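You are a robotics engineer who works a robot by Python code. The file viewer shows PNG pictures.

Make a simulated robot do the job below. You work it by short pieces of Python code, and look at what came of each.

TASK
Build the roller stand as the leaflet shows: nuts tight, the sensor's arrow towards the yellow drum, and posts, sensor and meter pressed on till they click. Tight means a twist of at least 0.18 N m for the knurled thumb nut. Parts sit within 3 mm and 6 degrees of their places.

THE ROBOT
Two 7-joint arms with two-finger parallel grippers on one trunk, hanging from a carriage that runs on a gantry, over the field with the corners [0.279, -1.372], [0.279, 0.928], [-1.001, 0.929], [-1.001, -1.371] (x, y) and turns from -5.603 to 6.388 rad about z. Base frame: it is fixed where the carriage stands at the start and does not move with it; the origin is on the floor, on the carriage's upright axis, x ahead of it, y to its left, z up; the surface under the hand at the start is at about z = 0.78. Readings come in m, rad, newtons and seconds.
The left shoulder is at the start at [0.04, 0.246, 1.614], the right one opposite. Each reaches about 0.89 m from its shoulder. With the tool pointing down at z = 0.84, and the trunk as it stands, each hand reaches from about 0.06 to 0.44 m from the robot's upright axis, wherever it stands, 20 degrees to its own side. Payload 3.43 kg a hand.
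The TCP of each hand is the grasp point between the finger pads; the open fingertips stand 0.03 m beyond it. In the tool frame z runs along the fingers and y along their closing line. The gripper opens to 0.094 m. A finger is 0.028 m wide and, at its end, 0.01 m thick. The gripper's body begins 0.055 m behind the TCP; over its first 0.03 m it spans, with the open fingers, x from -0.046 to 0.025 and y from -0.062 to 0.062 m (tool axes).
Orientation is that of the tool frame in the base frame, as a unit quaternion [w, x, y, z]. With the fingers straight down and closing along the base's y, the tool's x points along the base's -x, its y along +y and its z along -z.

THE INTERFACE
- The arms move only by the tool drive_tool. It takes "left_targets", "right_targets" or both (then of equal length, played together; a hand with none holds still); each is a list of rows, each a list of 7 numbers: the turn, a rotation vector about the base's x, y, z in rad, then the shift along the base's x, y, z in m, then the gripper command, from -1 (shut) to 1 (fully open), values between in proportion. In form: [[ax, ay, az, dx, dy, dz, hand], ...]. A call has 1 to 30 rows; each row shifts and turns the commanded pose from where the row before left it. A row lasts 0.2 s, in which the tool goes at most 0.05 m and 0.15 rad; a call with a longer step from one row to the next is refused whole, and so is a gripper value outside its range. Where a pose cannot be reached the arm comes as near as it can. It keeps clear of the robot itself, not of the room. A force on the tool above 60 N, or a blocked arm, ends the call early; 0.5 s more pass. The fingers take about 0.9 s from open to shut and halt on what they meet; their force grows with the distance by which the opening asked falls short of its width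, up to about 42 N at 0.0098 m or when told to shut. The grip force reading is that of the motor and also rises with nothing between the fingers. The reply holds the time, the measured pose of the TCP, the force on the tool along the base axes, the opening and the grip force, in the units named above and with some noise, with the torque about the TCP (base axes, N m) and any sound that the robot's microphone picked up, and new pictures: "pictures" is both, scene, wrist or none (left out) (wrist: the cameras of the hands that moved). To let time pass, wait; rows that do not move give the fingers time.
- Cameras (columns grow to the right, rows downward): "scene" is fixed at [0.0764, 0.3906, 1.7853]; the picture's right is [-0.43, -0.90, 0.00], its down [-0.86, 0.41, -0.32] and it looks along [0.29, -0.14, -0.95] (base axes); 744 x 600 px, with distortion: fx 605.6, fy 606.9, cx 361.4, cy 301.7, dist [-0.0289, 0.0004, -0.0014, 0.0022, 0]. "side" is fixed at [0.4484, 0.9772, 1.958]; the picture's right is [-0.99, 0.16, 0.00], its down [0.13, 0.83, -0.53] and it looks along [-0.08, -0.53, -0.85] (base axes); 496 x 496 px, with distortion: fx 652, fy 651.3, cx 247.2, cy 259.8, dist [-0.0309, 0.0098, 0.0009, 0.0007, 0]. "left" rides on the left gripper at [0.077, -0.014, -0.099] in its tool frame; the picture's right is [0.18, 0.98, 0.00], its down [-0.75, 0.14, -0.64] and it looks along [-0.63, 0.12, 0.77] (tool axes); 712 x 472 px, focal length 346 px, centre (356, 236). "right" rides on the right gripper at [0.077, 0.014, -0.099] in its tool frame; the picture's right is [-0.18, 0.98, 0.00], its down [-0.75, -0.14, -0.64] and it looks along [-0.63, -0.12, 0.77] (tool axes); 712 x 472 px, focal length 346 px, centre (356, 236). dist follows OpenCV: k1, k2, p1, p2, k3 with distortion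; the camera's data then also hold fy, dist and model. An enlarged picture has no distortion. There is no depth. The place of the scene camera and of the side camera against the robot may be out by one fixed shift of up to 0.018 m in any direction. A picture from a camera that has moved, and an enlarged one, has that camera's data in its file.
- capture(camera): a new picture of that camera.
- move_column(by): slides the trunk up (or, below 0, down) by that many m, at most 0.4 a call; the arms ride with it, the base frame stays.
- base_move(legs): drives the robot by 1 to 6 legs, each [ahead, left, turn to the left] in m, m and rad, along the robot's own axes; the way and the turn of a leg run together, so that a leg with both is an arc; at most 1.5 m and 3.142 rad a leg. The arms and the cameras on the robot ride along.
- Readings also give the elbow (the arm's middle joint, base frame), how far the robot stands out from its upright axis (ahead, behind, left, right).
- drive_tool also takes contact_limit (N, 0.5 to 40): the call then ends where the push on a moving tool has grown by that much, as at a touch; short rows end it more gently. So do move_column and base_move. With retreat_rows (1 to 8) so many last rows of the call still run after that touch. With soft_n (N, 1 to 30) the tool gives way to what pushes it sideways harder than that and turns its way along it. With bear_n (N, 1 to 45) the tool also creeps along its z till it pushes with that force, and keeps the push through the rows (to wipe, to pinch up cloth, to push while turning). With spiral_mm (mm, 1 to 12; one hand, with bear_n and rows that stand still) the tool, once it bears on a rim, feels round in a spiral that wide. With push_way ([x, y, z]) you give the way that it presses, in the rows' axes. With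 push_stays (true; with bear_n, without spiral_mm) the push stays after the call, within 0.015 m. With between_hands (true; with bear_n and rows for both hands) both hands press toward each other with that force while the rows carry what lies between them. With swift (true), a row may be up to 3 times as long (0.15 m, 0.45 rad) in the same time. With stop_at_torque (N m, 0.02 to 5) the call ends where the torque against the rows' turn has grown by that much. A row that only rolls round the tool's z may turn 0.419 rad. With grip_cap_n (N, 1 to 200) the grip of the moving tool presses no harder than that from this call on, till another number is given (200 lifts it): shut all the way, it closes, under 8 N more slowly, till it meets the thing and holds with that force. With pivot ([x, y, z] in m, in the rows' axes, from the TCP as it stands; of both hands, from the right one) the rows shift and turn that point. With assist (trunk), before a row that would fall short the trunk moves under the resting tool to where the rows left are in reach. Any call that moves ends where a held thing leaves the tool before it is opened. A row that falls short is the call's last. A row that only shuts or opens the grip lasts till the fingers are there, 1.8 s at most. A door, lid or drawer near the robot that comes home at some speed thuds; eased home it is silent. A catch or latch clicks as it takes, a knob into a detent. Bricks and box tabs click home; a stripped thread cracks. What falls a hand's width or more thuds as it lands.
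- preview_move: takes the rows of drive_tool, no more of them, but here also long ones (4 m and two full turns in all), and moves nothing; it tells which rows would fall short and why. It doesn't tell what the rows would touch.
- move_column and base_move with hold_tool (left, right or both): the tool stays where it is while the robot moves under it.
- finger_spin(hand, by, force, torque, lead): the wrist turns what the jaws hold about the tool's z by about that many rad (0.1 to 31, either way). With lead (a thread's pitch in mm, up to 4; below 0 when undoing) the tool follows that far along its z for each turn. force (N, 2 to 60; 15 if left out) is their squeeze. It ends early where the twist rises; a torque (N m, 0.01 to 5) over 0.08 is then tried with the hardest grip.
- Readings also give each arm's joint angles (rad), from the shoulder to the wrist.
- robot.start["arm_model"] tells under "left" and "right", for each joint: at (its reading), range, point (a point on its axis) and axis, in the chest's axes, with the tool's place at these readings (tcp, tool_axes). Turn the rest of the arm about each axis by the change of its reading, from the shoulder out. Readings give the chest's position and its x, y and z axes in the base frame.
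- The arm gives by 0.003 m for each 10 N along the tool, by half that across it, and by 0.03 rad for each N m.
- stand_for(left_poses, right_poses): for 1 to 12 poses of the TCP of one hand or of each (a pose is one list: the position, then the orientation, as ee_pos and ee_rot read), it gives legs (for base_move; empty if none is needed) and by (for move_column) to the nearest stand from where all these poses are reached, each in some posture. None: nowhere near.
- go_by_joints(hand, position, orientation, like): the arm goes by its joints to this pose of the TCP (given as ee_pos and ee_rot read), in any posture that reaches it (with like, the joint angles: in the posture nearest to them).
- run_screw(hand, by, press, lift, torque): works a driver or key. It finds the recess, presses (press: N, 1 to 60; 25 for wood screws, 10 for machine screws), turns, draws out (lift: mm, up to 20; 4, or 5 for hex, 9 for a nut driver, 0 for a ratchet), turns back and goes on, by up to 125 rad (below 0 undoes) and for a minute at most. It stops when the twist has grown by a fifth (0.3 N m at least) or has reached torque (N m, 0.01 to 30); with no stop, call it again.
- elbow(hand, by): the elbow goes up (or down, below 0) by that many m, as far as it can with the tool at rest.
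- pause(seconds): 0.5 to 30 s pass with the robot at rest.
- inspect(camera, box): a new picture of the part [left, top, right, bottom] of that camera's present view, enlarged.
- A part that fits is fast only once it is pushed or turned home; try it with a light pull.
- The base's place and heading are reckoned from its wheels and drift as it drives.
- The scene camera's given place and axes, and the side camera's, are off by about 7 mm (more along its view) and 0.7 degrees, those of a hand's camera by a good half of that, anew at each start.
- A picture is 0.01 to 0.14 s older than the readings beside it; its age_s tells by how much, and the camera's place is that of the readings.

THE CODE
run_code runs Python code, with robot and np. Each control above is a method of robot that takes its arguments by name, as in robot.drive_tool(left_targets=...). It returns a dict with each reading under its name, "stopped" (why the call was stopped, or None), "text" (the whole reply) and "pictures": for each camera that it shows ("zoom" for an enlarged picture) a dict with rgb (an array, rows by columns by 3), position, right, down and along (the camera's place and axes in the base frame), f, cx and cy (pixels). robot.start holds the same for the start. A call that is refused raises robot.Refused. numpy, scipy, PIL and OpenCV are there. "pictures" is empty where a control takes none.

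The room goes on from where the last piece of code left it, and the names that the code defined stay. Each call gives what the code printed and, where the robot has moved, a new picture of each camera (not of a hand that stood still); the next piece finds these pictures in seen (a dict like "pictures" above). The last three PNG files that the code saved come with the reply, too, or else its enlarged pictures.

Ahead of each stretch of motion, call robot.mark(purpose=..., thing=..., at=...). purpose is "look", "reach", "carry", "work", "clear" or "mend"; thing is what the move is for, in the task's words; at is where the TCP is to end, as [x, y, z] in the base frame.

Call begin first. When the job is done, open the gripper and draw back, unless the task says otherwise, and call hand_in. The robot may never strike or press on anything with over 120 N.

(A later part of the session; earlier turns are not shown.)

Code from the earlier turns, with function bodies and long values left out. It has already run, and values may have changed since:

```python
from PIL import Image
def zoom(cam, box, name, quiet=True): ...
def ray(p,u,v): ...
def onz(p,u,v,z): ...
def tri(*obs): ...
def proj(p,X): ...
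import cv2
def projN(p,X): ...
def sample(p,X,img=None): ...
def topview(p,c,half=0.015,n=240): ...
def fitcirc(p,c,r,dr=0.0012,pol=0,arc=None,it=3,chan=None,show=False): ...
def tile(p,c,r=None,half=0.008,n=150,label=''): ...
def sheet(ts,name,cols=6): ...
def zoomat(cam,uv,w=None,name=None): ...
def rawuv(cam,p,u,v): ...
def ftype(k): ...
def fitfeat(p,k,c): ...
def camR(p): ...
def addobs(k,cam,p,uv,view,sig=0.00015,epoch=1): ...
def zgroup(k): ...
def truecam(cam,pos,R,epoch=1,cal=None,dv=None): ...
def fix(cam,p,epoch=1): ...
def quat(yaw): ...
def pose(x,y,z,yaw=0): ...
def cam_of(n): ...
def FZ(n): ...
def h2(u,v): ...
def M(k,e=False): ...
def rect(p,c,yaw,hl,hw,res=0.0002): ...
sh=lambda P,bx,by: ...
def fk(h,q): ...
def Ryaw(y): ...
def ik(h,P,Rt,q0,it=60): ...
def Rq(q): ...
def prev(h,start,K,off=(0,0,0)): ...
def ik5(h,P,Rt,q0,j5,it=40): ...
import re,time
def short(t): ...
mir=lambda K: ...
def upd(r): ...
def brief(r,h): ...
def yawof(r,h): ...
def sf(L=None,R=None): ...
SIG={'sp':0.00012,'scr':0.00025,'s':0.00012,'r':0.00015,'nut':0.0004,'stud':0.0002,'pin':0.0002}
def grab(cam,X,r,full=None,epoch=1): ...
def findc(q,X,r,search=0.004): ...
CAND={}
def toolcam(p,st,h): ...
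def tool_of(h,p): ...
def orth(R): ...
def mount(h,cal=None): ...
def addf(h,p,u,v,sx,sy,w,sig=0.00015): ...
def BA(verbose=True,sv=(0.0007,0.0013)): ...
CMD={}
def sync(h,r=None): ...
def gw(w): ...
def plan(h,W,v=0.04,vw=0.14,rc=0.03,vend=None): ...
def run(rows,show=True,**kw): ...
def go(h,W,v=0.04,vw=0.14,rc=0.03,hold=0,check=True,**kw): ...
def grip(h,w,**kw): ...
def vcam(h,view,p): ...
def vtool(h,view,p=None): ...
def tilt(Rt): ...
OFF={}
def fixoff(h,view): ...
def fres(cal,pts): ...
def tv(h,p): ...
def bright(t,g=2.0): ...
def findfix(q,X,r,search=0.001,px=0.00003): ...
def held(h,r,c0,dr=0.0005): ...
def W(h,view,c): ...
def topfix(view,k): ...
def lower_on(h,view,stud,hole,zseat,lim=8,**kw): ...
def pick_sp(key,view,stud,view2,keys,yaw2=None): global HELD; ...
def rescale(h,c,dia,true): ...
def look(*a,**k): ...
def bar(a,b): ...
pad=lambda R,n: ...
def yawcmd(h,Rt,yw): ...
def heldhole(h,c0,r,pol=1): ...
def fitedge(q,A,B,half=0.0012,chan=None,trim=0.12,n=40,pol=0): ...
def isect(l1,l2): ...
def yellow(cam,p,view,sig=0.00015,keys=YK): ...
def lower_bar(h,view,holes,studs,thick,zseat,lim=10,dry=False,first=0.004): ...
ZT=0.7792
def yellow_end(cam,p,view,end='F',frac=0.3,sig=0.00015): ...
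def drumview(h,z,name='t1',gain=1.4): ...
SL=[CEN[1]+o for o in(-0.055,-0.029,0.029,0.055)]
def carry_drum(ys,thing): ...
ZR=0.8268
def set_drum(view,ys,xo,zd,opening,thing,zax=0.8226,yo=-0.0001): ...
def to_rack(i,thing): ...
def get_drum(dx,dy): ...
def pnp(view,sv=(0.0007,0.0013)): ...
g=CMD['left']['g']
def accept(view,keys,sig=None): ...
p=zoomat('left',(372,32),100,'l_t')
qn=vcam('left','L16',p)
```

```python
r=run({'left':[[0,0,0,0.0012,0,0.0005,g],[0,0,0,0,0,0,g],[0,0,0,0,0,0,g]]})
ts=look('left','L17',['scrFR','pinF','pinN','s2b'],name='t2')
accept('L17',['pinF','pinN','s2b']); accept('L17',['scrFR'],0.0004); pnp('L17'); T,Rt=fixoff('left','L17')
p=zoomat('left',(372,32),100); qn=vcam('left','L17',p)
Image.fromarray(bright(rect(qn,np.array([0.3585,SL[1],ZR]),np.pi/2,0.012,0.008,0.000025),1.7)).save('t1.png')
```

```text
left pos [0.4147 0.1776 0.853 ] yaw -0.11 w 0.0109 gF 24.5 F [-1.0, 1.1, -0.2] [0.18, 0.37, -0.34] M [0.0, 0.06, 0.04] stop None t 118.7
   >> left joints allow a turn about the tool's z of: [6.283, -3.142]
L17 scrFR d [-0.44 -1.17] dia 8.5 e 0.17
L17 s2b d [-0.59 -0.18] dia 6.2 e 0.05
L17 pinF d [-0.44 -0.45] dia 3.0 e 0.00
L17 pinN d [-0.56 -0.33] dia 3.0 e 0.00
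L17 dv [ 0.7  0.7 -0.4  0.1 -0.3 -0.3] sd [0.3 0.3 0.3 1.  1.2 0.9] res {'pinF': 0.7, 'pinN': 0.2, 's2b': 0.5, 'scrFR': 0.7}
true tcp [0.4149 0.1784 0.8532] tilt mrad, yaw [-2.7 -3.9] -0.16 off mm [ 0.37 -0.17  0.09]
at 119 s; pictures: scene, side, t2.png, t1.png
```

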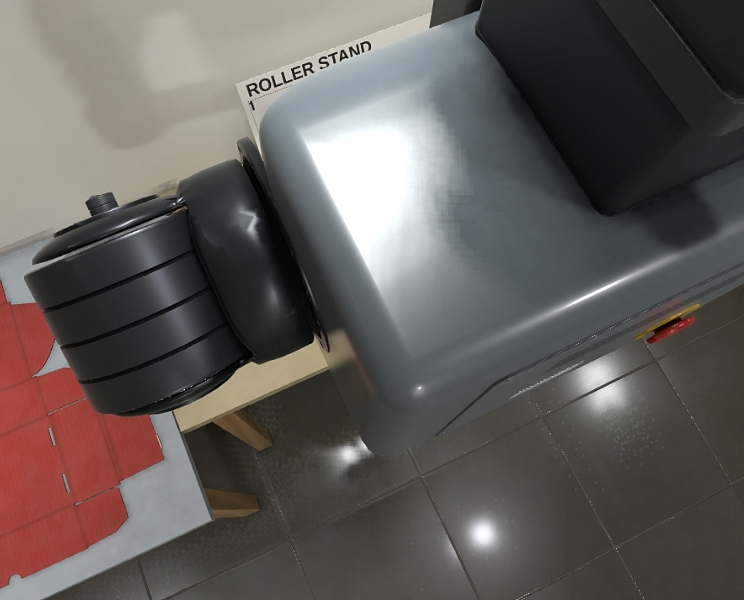

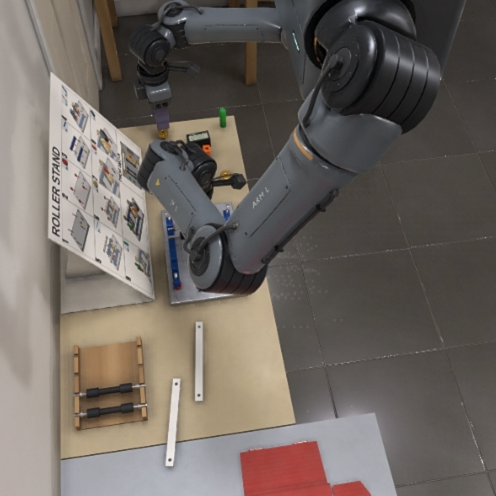

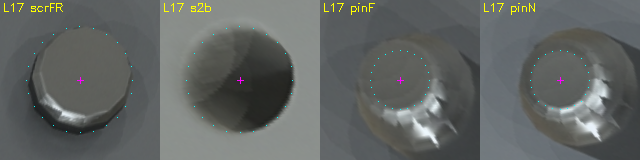

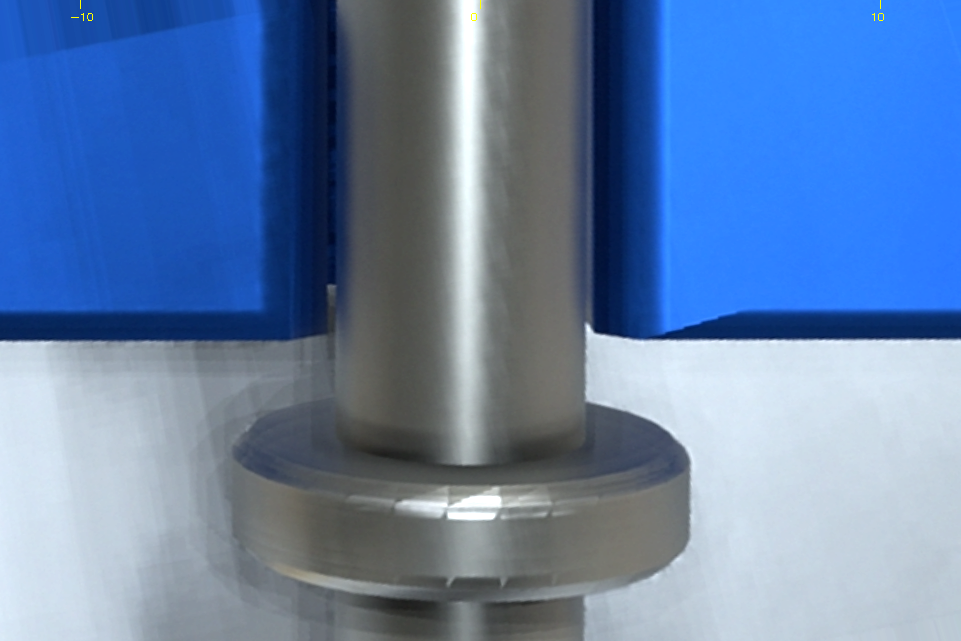

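```python
robot.mark(purpose='carry',thing='black drum',at=[0.4142,0.179,0.848])
r=run({'left':[[0,0,0,-0.0003,0.0002,-0.0015,g],[0,0,0,0,0,-0.0015,g],[0,0,0,0,0,-0.0015,g],[0,0,0,0,0,-0.0008,g]]},contact_limit=8)
time.sleep(0.4); qh=drumview('left',-0.025,'t3',gain=2)
```

```text
left pos [0.4152 0.179  0.8476] yaw -0.11 w 0.0109 gF 24.9 F [-0.1, -0.2, -0.4]  M [0.03, 0.01, 0.0] stop None t 119.9
   >> left joints allow a turn about the tool's z of: [6.283, -3.142]
x -32: y 0.03 dia 18.31 0.02 0.01
x -48: y 1.28 dia 3.57 0.04 0.0
x -7: y -0.02 dia 11.32 0.06 0.2
x 33: y -1.27 dia 16.28 0.39 0.29
at 120 s; pictures: scene, left, side, t3.png
```

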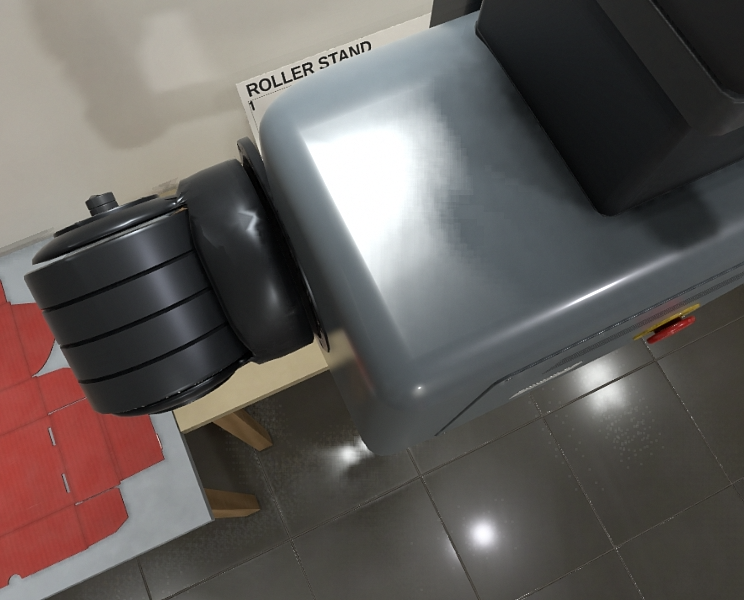

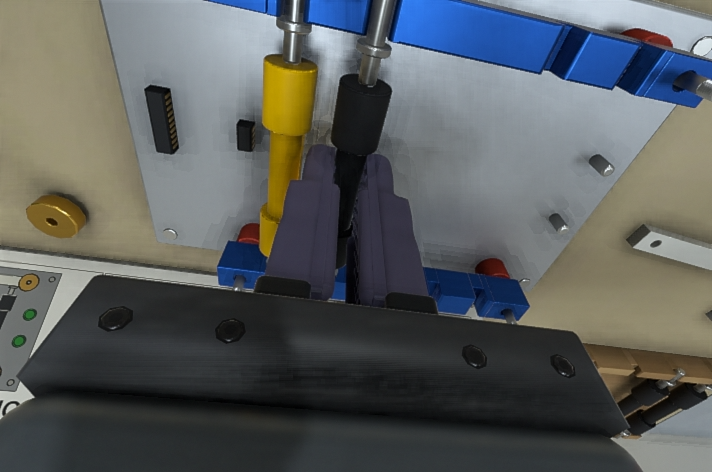

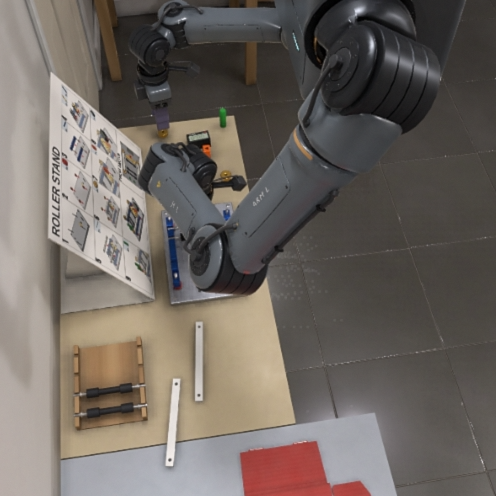

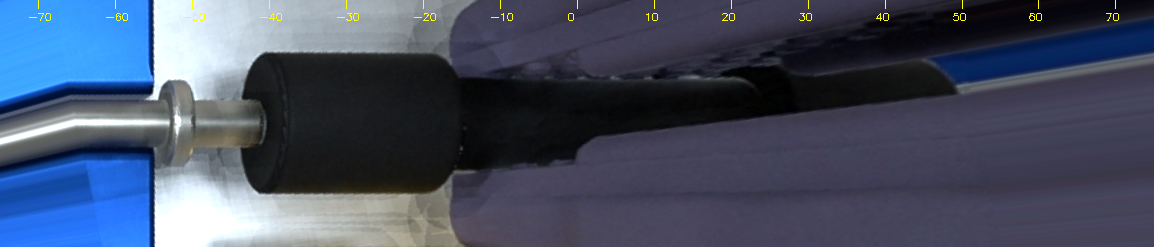

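```python
robot.mark(purpose='clear',thing='black drum',at=[0.4145,0.179,0.885])
r=grip('left',0.0146)
time.sleep(0.3); zoomat('left',(340,130),400,'l_t')
r=to_rack(2,'black drum'); print(r['left_ee_rot']); qh=drumview('left',0.7975-0.8508,gain=2.2)
zoom('side',[150,195,240,270],'si_t')
```

```text
left pos [0.4148 0.179  0.8472] yaw 0.11 w 0.0145 gF 0.0 F [-0.4, 0.3, 0.2] [-0.15, 0.47, -0.07] M [0.01, 0.02, 0.01] stop None t 121.0
   >> left joints allow a turn about the tool's z of: [6.283, -3.142]
left pos [0.6261 0.49   0.8493] yaw -0.11 w 0.0242 gF 0.1 F [-0.1, -0.3, -0.3]  M [-0.04, -0.01, -0.01] stop None t 124.5
   >> left joints allow a turn about the tool's z of: [5.585, -4.014]
[-0.001, 0.001, 1.0, 0.0]
x -32: y -0.38 dia 17.99 0.03 0.01
x -48: y 0.74 dia 3.73 0.02 0.0
x -7: y -0.36 dia 12.01 0.03 0.08
x 33: y -0.54 dia 18.49 0.04 0.06
at 124 s; pictures: scene, left, side, l_t.png, t1.png, si_t.png
```

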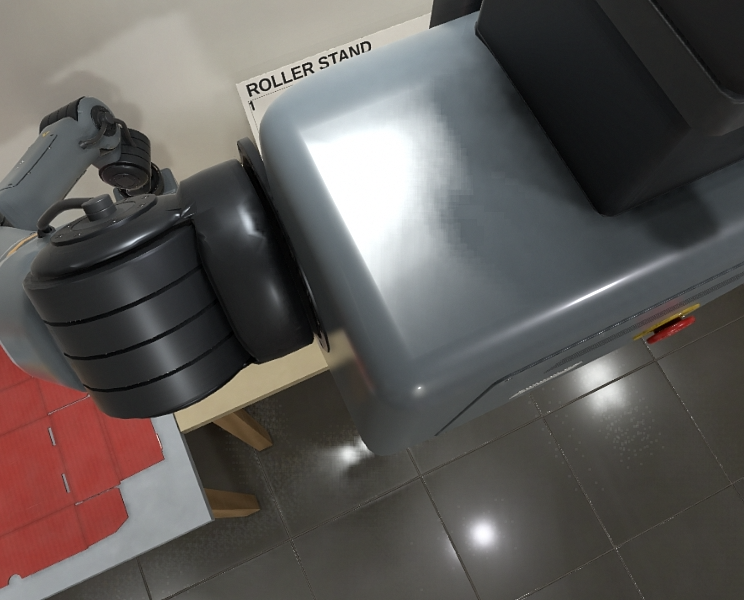

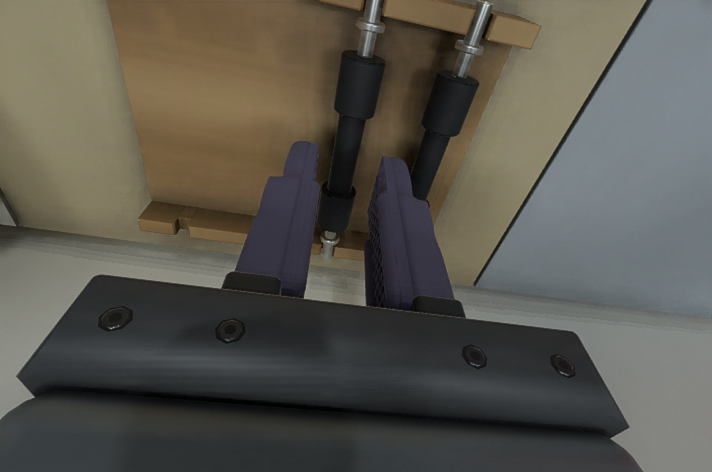

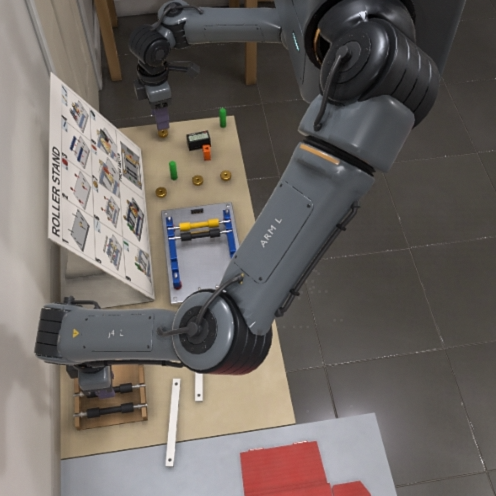

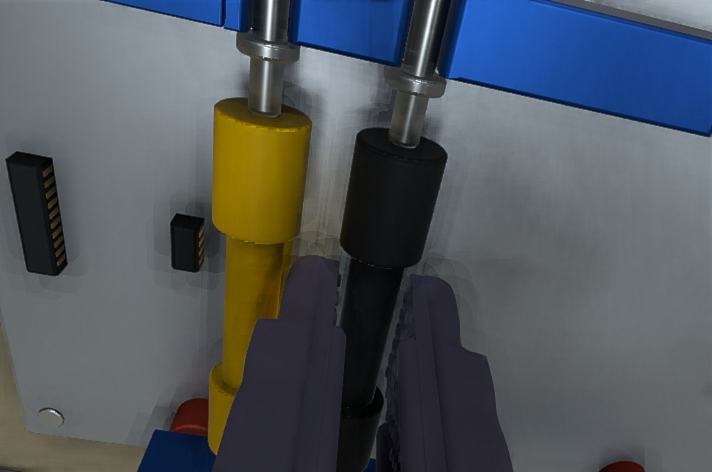

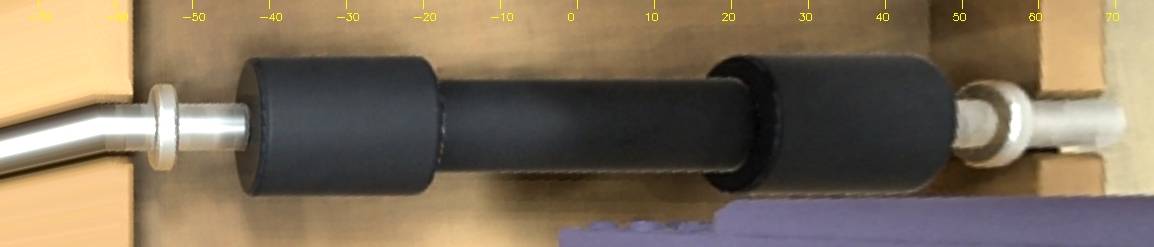

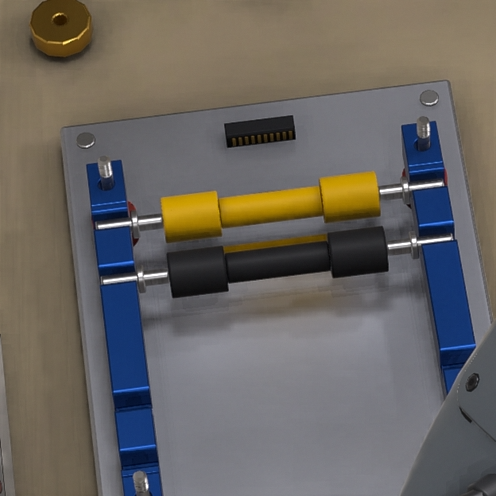

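```python
def get_drum(dx,dy,dz=-0.028):
    p0=CMD['left']['p'].copy(); t=p0+[dx,dy,dz]
    r=go('left',[(t[0],t[1],t[2]+0.016),t],v=0.02,rc=0.005)
    r=grip('left',-1); assert 0.009<r['left_width']<0.013
def carry_drum(ys,thing,ox,oy):
    p0=CMD['left']['p'].copy(); x=0.4141+ox; y=ys+oy
    robot.mark(purpose='carry',thing=thing,at=[float(x),float(y),0.848])
    return go('left',[(p0[0],p0[1],0.885),(0.45,max(0.40,p0[1]-0.06),0.892),(x,0.32,0.892),(x,y,0.89),(x,y,0.863)],rc=0.04)
get_drum(-0.0012,-0.0005,-0.0265)
r=carry_drum(SL[2],'black drum',0.0003,0.0)
ts=look('left','L18',['studFL','studFR','studNR','studNL','scrFR','pinF','pinN','s2b'],name='t2')
qh=drumview('left',-0.025,gain=2)
```

```text
left pos [0.6255 0.4874 0.824 ] yaw -0.11 w 0.0242 gF 0.2 F [0.0, 0.1, 0.1]  M [0.01, 0.0, 0.02] stop None t 125.2
   >> left joints allow a turn about the tool's z of: [5.585, -3.84]
left pos [0.6248 0.4876 0.8237] yaw -0.11 w 0.0107 gF 20.7 F [0.2, 1.2, -0.6] [0.03, -0.04, -0.02] M [0.03, -0.01, 0.0] stop None t 126.7
   >> left joints allow a turn about the tool's z of: [5.585, -3.84]
left pos [0.4147 0.236  0.8627] yaw -0.11 w 0.0106 gF 25.0 F [0.3, 0.5, -1.2]  M [-0.02, -0.02, 0.0] stop None t 129.8
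   >> left joints allow a turn about the tool's z of: [6.283, -3.491]
L18 scrFR d [-0.02 -0.05] dia 8.5 e 0.15
L18 s2b d [ 0.23 -0.22] dia 6.2 e 0.04
L18 studFL d [0.98 0.35] dia 3.0 e 0.00
L18 studFR d [-0.01 -0.1 ] dia 3.0 e 0.00
L18 studNL d [ 0.14 -0.04] dia 3.0 e 0.00
L18 pinF d [ 0.86 -0.13] dia 3.0 e 0.00
L18 pinN d [ 0.32 -0.1 ] dia 3.0 e 0.00
x -32: y -0.27 dia 17.85 0.03 0.02
x -48: y 1.03 dia 3.17 0.63 0.05
x -7: y 0.81 dia 12.47 0.26 0.18
x 33: y 0.83 dia 20.22 0.51 0.22
at 130 s; pictures: scene, left, side, t2.png, t1.png
```

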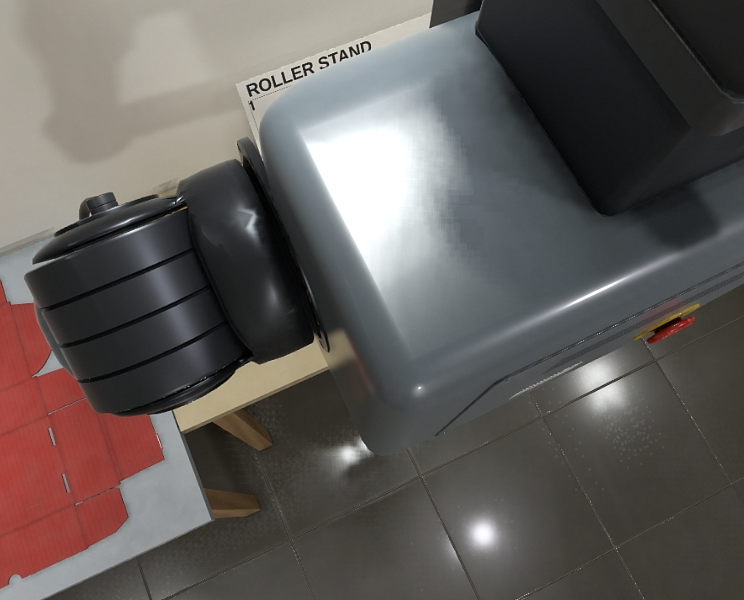

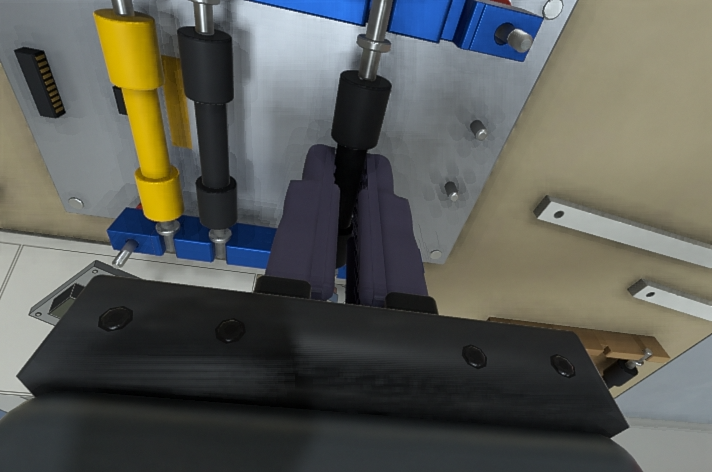

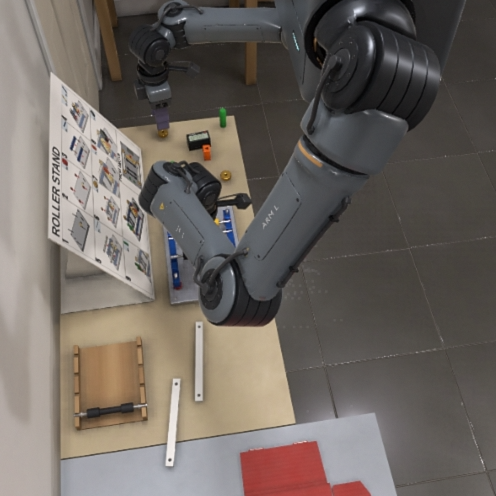

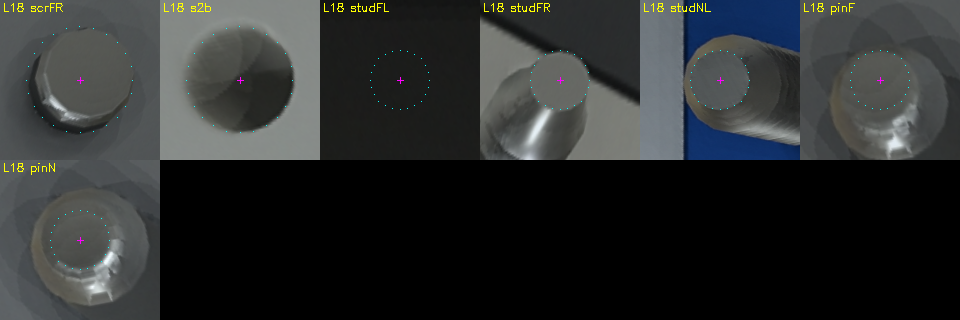

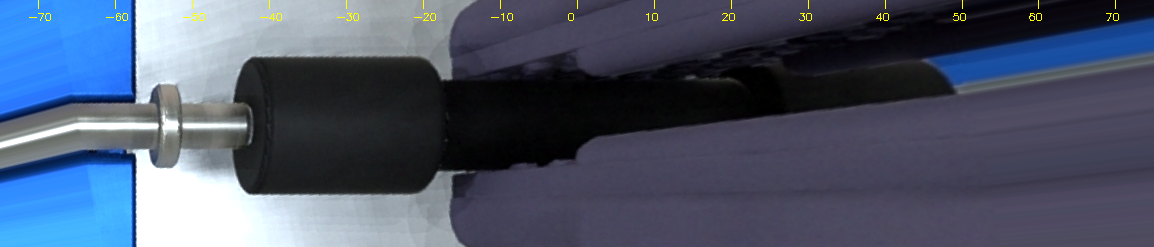

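```python
accept('L18',['studFR','studNL','pinN','s2b']); accept('L18',['scrFR'],0.0004); pnp('L18'); T,Rt=fixoff('left','L18')
def collarcheck(view,ys,zd):
    T,Rt=vtool('left',view); za=W('left',view,np.array([-0.053,0,zd]))[2]
    qn=vcam('left',view,zoomat('left',(400,35),170)); qf=vcam('left',view,zoomat('left',(200,240),200))
    en=fitedge(qn,[0.3585,ys+0.007,ZR],[0.3585,ys+0.019,ZR],0.002,chan=(1,0,-1)); print('near inner face',en[0][0],en[2])
    ef=fitedge(qf,[0.4828,0.186,ZR],[0.4828,0.2,ZR],0.002,chan=(1,0,-1)); print('far outer face',ef[0][0],ef[2])
    im=bright(rect(qn,np.array([0.3585,ys,za]),np.pi/2,0.012,0.008,0.000025),1.7); im=np.ascontiguousarray(im)
    for k in range(-8,9): cv2.line(im,(0,320+40*k),(25,320+40*k),(255,255,0),1); cv2.putText(im,'%.1f'%(358.5+k),(28,324+40*k),cv2.FONT_HERSHEY_SIMPLEX,0.4,(255,0,0),1)
    Image.fromarray(im).save('t1.png')
collarcheck('L18',SL[2],-0.0263)
```

```text
L18 dv [-0.2  0.   0.1  0.1  0.1  0.7] sd [0.2 0.2 0.2 0.8 1.2 0.7] res {'studFR': 0.2, 'studNL': 0.5, 'pinN': 0.6, 's2b': 0.2, 'scrFR': 0.1}
true tcp [0.4145 0.2362 0.8626] tilt mrad, yaw [ 2.6 -0.6] -0.14 off mm [ 0.21 -1.04 -0.43]
near inner face 0.3583 0.0
far outer face 0.48284867944823046 0.0188791056693497
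at 130 s; pictures: t1.png
```

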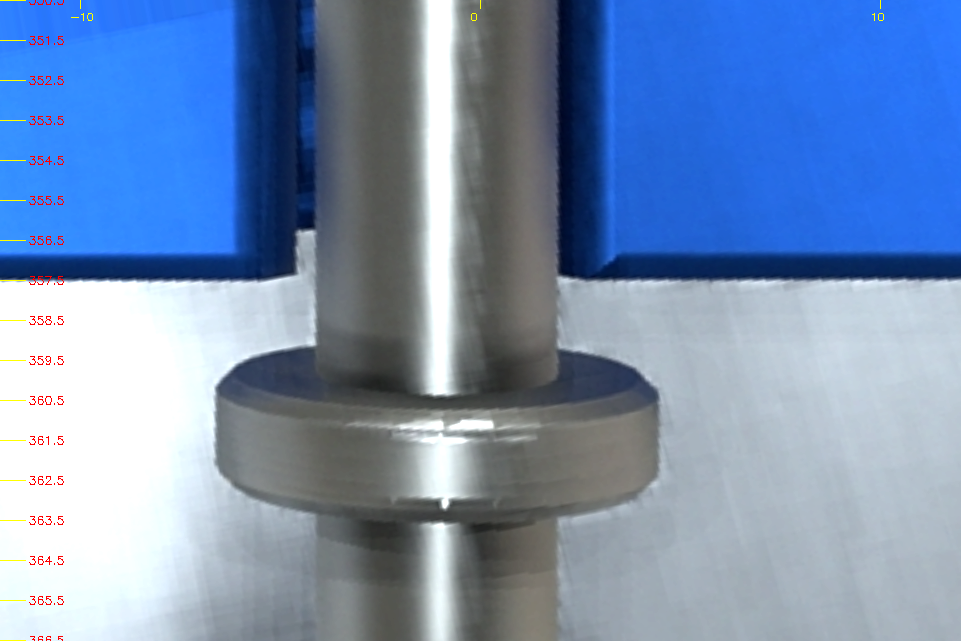

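```python
def drop_drum(dx,dy,dz,dyaw,opening):
    g=CMD['left']['g']; n=int(np.ceil((-dz-0.003)/0.003)); z0=CMD['left']['p'][2]+dz
    r=run({'left':[[0,0,float(np.radians(dyaw)),dx,dy,-0.0015,g],[0,0,0,0,0,-0.0015,g]]+[[0,0,0,0,0,(dz+0.003)/n,g]]*n},contact_limit=7)
    if r['left_ee_pos'][2]-z0<0.003:
        p=CMD['left']['p']; robot.mark(purpose='clear',thing='black drum',at=[float(p[0]),float(p[1]),0.885])
        grip('left',opening); return True
    return False
ok=drop_drum(-0.0003,0.0007,0.8222-0.8363,0.15,0.018)
if ok:
    time.sleep(0.3); zoomat('left',(340,130),400,'l_t')
    r=to_rack(3,'black drum'); qh=drumview('left',0.7975-0.8508,gain=2.2)
```

```text
left pos [0.415  0.2375 0.8488] yaw -0.00 w 0.0106 gF 25.1 F [0.2, -1.8, -0.3]  M [-0.06, 0.0, 0.04] stop None t 131.8
   >> left joints allow a turn about the tool's z of: [6.283, -3.316]
left pos [0.4151 0.2374 0.8488] yaw -0.00 w 0.0177 gF 0.0 F [0.7, -0.2, 0.2] [-0.07, -0.45, -0.21] M [0.0, 0.0, -0.03] stop None t 133.4
   >> left joints allow a turn about the tool's z of: [6.283, -3.316]
left pos [0.6244 0.5284 0.8501] yaw -0.11 w 0.0249 gF 0.0 F [-0.4, -0.4, 0.0]  M [0.01, 0.02, -0.02] stop None t 136.6
   >> left joints allow a turn about the tool's z of: [5.411, -4.363]
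x -32: y -0.58 dia 17.97 0.03 0.01
x -48: y 0.56 dia 3.77 0.01 0.01
x -7: y -0.63 dia 11.95 0.03 0.08
x 33: y -0.37 dia 17.64 0.04 0.16
at 137 s; pictures: scene, left, side, l_t.png, t1.png
```

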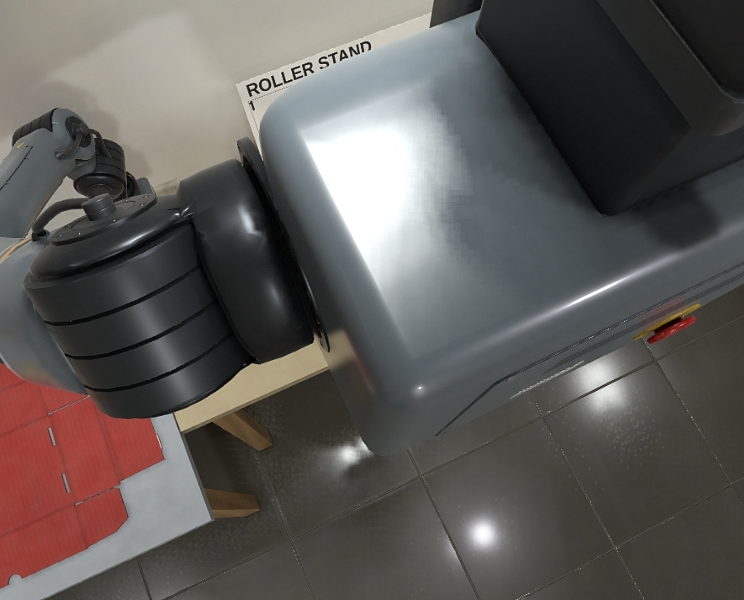

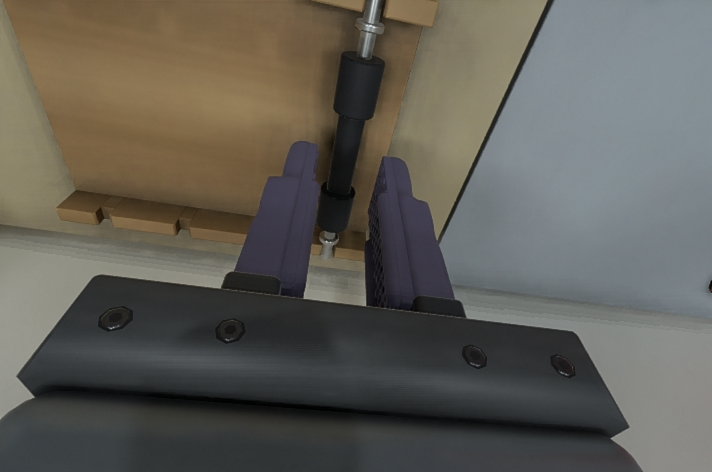

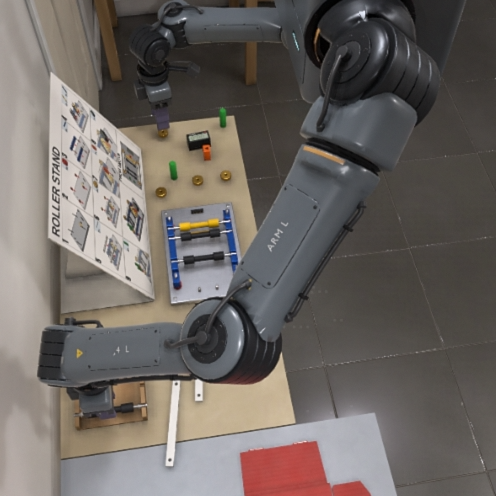

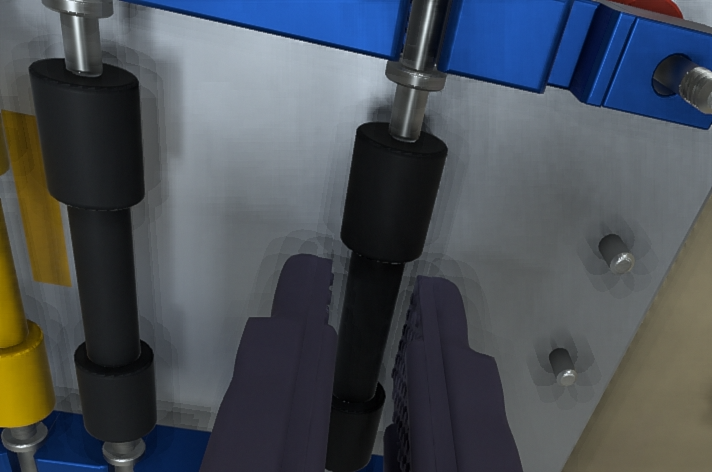

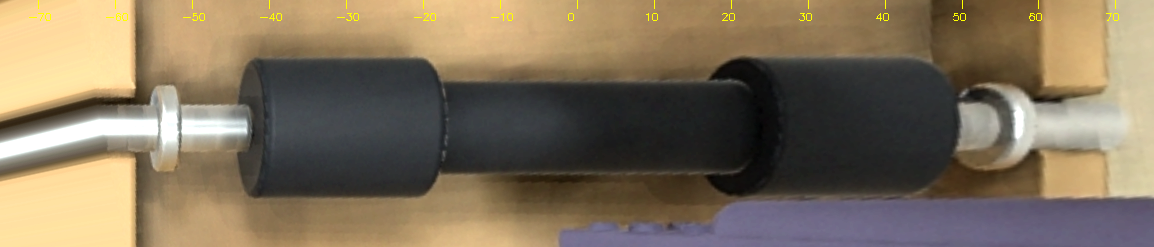

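```python
get_drum(-0.0012,-0.0006,-0.0275)
r=carry_drum(SL[3],'black drum',0.0,0.0006)
ts=look('left','L19',['studFR','studNL','scrFR','scrFL','scrNL','pinF','pinN','s2b','s1b'],name='t2')
accept('L19',['studFR','studNL','pinN','pinF','s2b','s1b']); pnp('L19'); T,Rt=fixoff('left','L19')
qh=drumview('left',-0.025,'t3',gain=2)
collarcheck('L19',SL[3],-0.0255)
```

```text
left pos [0.6253 0.5264 0.8217] yaw -0.11 w 0.0249 gF 0.0 F [-0.5, 0.9, -0.1]  M [0.0, 0.0, 0.01] stop None t 137.4
   >> left joints allow a turn about the tool's z of: [5.411, -4.189]
left pos [0.6239 0.5284 0.8222] yaw -0.11 w 0.011 gF 21.8 F [-0.2, 1.5, -0.3] [-0.02, 0.45, 0.0] M [0.01, 0.02, 0.02] stop None t 138.9
   >> left joints allow a turn about the tool's z of: [5.411, -4.189]
left pos [0.4157 0.2642 0.862 ] yaw -0.11 w 0.0109 gF 25.2 F [-0.6, 0.0, 0.3]  M [0.0, 0.01, 0.0] stop None t 142.1
   >> left joints allow a turn about the tool's z of: [6.283, -3.491]
L19 scrFR d [-0.36 -0.95] dia 8.5 e 0.15
L19 scrFL d [1.89 0.39] dia 7.1 e 0.16
L19 s2b d [-0.11 -0.44] dia 6.2 e 0.03
L19 s1b d [0.2  0.11] dia 6.2 e 0.04
L19 studFR d [-0.2  -1.14] dia 3.0 e 0.00
L19 studNL d [-0.5  -0.65] dia 3.0 e 0.00
L19 pinF d [ 0.37 -0.35] dia 3.0 e 0.00
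L19 pinN d [-0.56 -0.5 ] dia 3.0 e 0.00
L19 dv [ 0.6  0.7 -0.4 -0.5  0.4  0.5] sd [0.2 0.2 0.2 0.6 1.1 0.5] res {'studFR': 0.4, 'studNL': 0.4, 'pinN': 1.3, 'pinF': 2.1, 's2b': 0.7, 's1b': 0.3}
true tcp [0.4144 0.2637 0.8621] tilt mrad, yaw [-2.  -1.6] -0.02 off mm [ 0.2  -0.12 -0.88]
x -32: y -0.06 dia 18.13 0.0 0.01
x -48: y 0.00 dia 1.00 0.0 0.0
x -7: y 0.71 dia 12.60 0.24 0.16
x 33: y -1.46 dia 15.74 0.4 0.06
near inner face 0.35856455376010227 0.01759187186874097
far outer face 0.4828270455889973 0.014165137990839495
at 142 s; pictures: scene, left, side, t2.png, t3.png, t1.png
```

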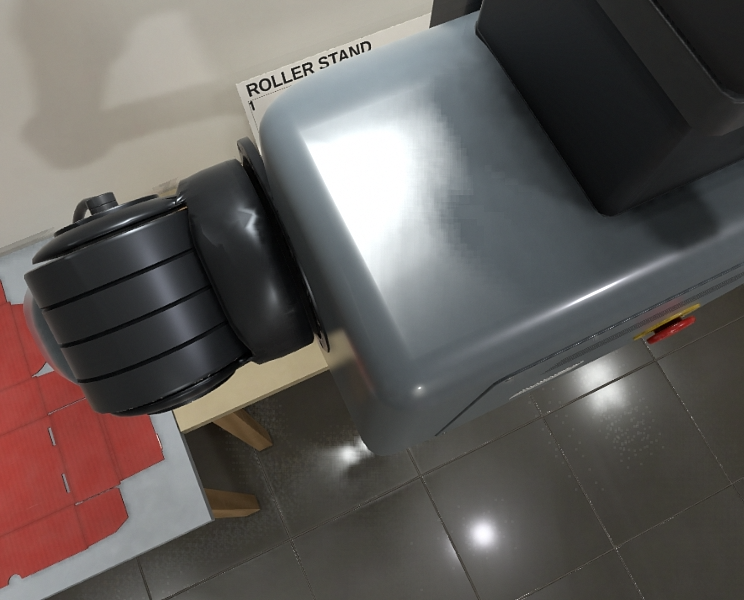

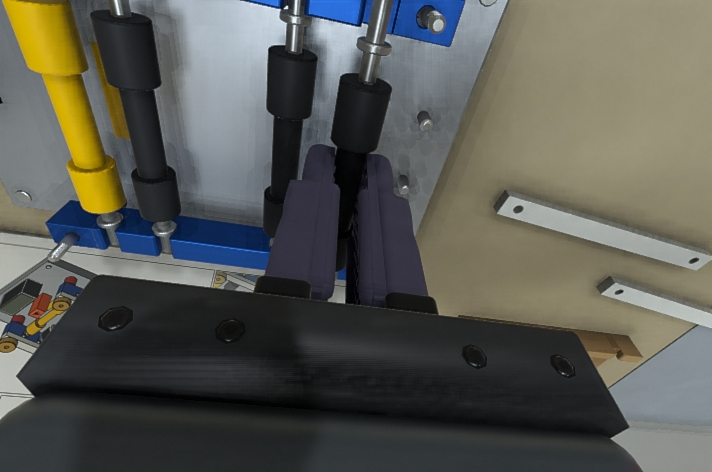

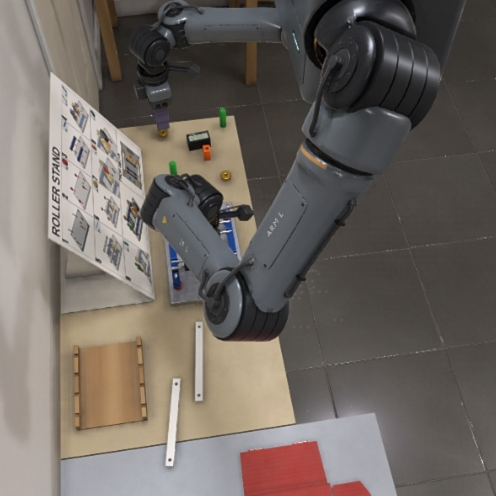

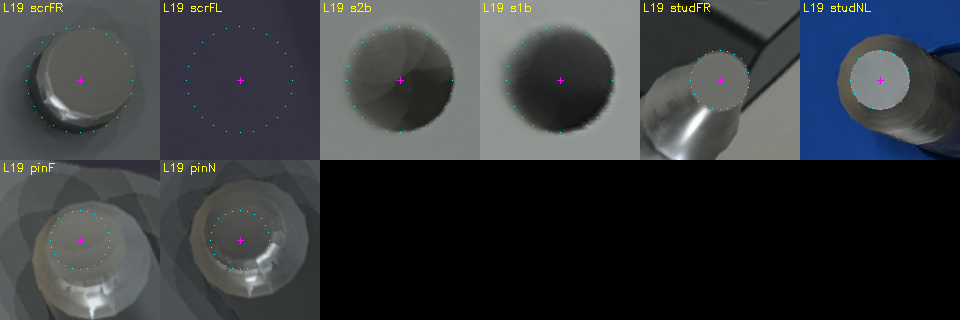

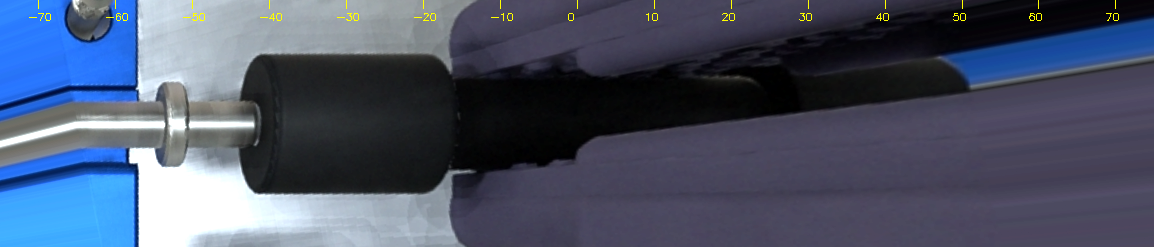

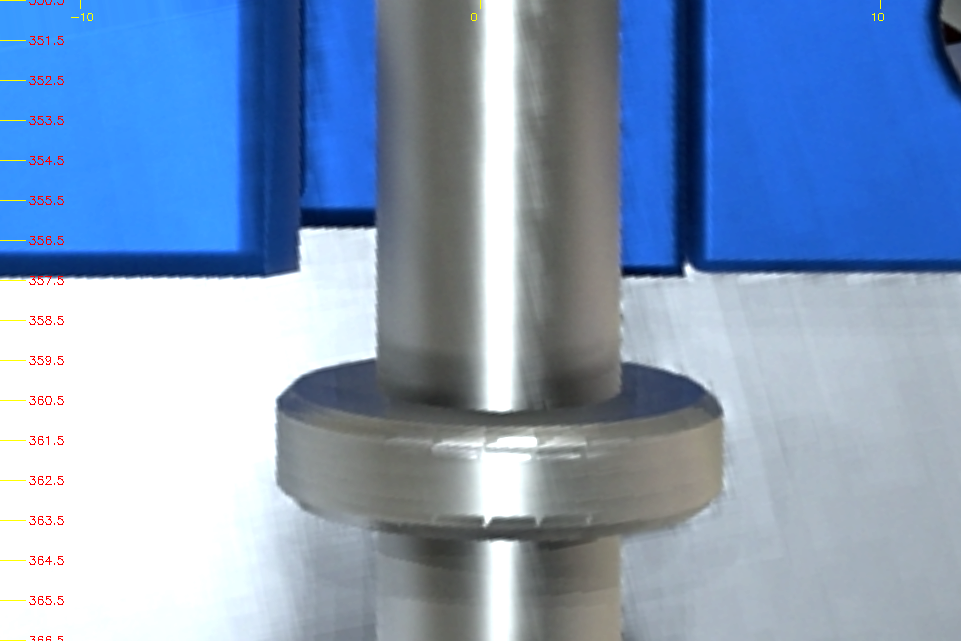

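```python
ok=drop_drum(-0.0007,-0.0007,0.8222-0.8372,0.05,0.0146)
if ok:
    time.sleep(0.3); zoomat('left',(340,130),400,'l_t')
    c,u,yw=bar('s2a','s2b'); g_=c+0.009*u; p0=CMD['left']['p'].copy(); print(g_,yw)
    robot.mark(purpose='reach',thing='strap',at=[float(g_[0]),float(g_[1]),0.811])
    r=go('left',[(p0[0],p0[1],0.868,None,0.0146),(p0[0],p0[1]+0.002,0.886,None,0.0146),(g_[0]-0.003,g_[1]-0.02,0.88,yw,0.030),(g_[0],g_[1],0.838)],rc=0.02)
    ts=look('left','L20',['s2a','s2b','s1b','s1a'])
    zoom('side',[145,190,265,310],'si_t')
```

```text
left pos [0.4142 0.2617 0.848 ] yaw -0.11 w 0.0109 gF 25.3 F [-0.1, -0.1, -0.4]  M [0.0, -0.02, -0.03] stop None t 144.0
   >> left joints allow a turn about the tool's z of: [6.283, -3.491]
left pos [0.4143 0.2618 0.8481] yaw -0.23 w 0.0165 gF 0.1 F [0.2, -0.4, -0.3] [-0.09, 0.4, -0.06] M [0.02, 0.02, -0.01] stop None t 145.0
   >> left joints allow a turn about the tool's z of: [6.283, -3.491]
[0.4515 0.4568 0.7868] -96.84040296584355
left pos [0.4513 0.4575 0.8367] yaw -96.89 w 0.0293 gF 0.1 F [0.9, 0.3, -0.2]  M [-0.03, -0.04, 0.01] stop None t 148.7
   >> left joints allow a turn about the tool's z of: [3.84, -5.411]
L20 s2b d [-0.08  0.32] dia 6.2 e 0.03
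L20 s1b d [-0.22  0.57] dia 6.1 e 0.03
at 149 s; pictures: scene, left, side, l_t.png, t1.png, si_t.png
```

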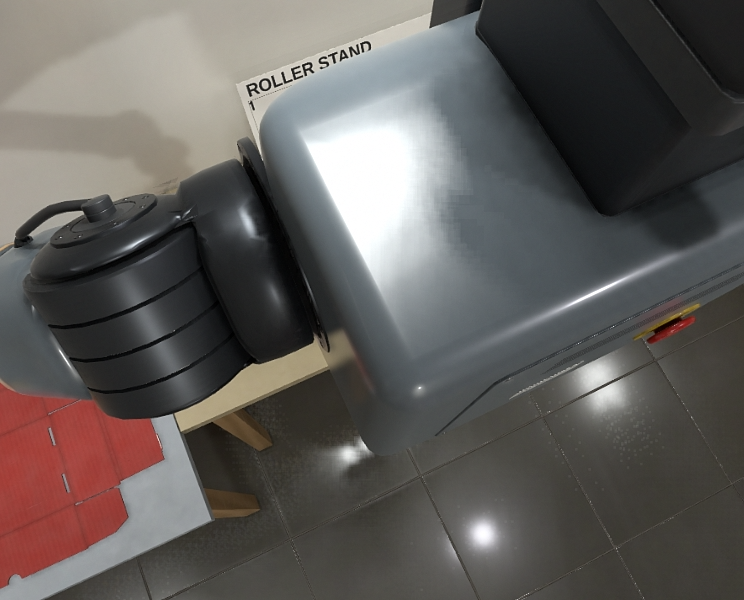

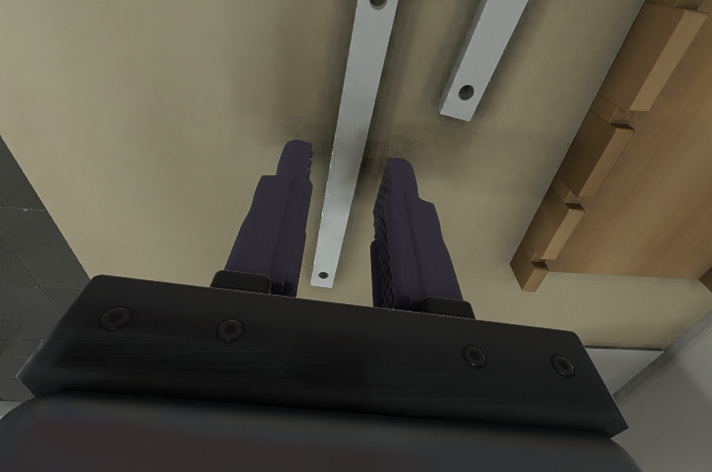

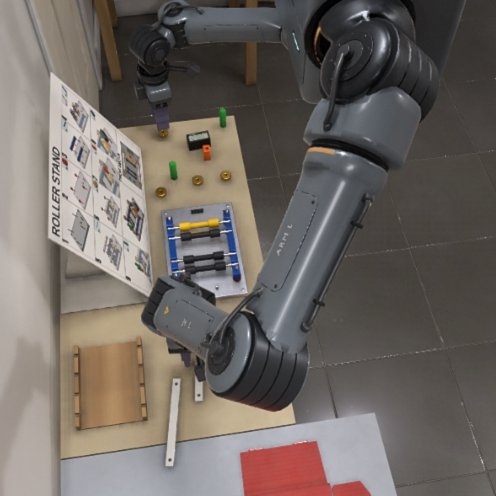

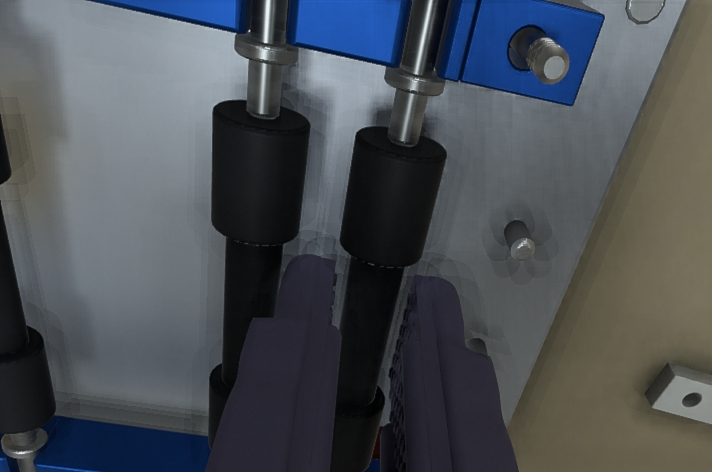

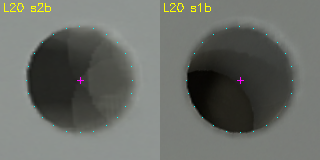

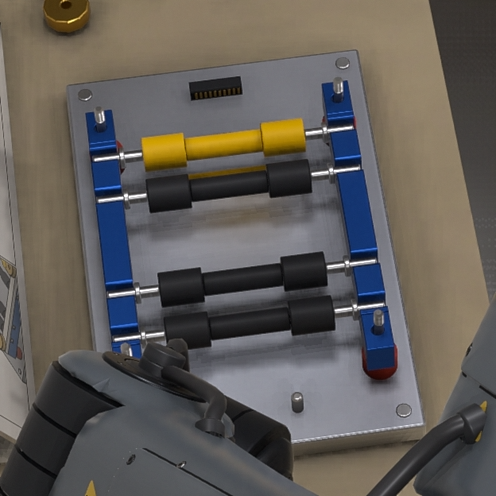

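```python
def pick_strap(a,b,view,refs,view2):
    T,Rt=fixoff('left',view); c,u,yw=bar(a,b); g_=c+0.0112*u
    t=np.r_[g_[:2],ZT+0.0322]-OFF['left']; yc=yawcmd('left',Rt,yw)
    go('left',[(t[0],t[1],t[2]+0.016,yc),t],v=0.02,rc=0.005)
    r=grip('left',-1,grip_cap_n=30); assert 0.012<r['left_width']<0.015
    time.sleep(0.3); zs=-0.0246
    return Rt,heldhole('left',[-0.061,0,zs],0.00305)
def carry_strap(studs,Rt,via):
    cs,us,ys=bar(*studs); gs=cs+0.0112*us; x,y,_=gs-[-0.0005,-0.0005,0]; p0=CMD['left']['p'].copy()
    robot.mark(purpose='carry',thing='strap',at=[float(x),float(y),0.859])
    return go('left',[(p0[0],p0[1],0.89)]+via+[(x,y+0.03,0.892,ys),(x,y,0.883)],rc=0.025)
accept('L20',['s2b','s1b']); pnp('L20')
Rt,(H1,tl0)=pick_strap('s2a','s2b','L20',None,None)
r=carry_strap(['studFL','studFR'],Rt,[])
ts=look('left','L21',['studNL','studNR','scrNL','scrNR','pinF','pinN'])
H1,tl=heldhole('left',H1,0.00305); sheet(ts+[tl0,tl],'t1',5)
```

```text
L20 dv [ 0.2 -0.5 -0.1  0.1 -0.3 -0.7] sd [0.2 0.2 0.3 1.2 1.2 1. ] res {'s2b': 0.5, 's1b': 0.6}
true tcp [0.4512 0.4573 0.8361] tilt mrad, yaw [-2.1 -0.3] -96.89 off mm [-0.29  0.43 -1.87]
left pos [0.4529 0.4573 0.8128] yaw -96.81 w 0.0293 gF 0.1 F [0.0, -0.5, 0.4]  M [-0.01, -0.01, 0.0] stop None t 149.6
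   >> left joints allow a turn about the tool's z of: [3.84, -5.236]
left pos [0.4528 0.4576 0.8127] yaw -96.81 w 0.0129 gF 24.7 F [0.3, 0.7, 0.4] [-0.15, 0.0, -0.09] M [0.02, -0.04, 0.0] stop None t 151.2
   >> left joints allow a turn about the tool's z of: [3.84, -5.236]
hole in hand [-61.0229  -0.1777 -24.6   ] dia 6.04 e 0.03
left pos [0.477  0.2195 0.883 ] yaw -90.00 w 0.0129 gF 24.3 F [0.3, 0.2, -0.6]  M [0.01, -0.03, 0.0] stop None t 153.7
   >> left joints allow a turn about the tool's z of: [4.712, -5.061]
L21 scrNR d [-0.81  0.81] dia 8.4 e 0.12
L21 studNR d [-0.78  0.57] dia 3.0 e 0.00
hole in hand [-61.0231  -0.2034 -24.6   ] dia 6.03 e 0.03
at 154 s; pictures: scene, left, side, t1.png
```

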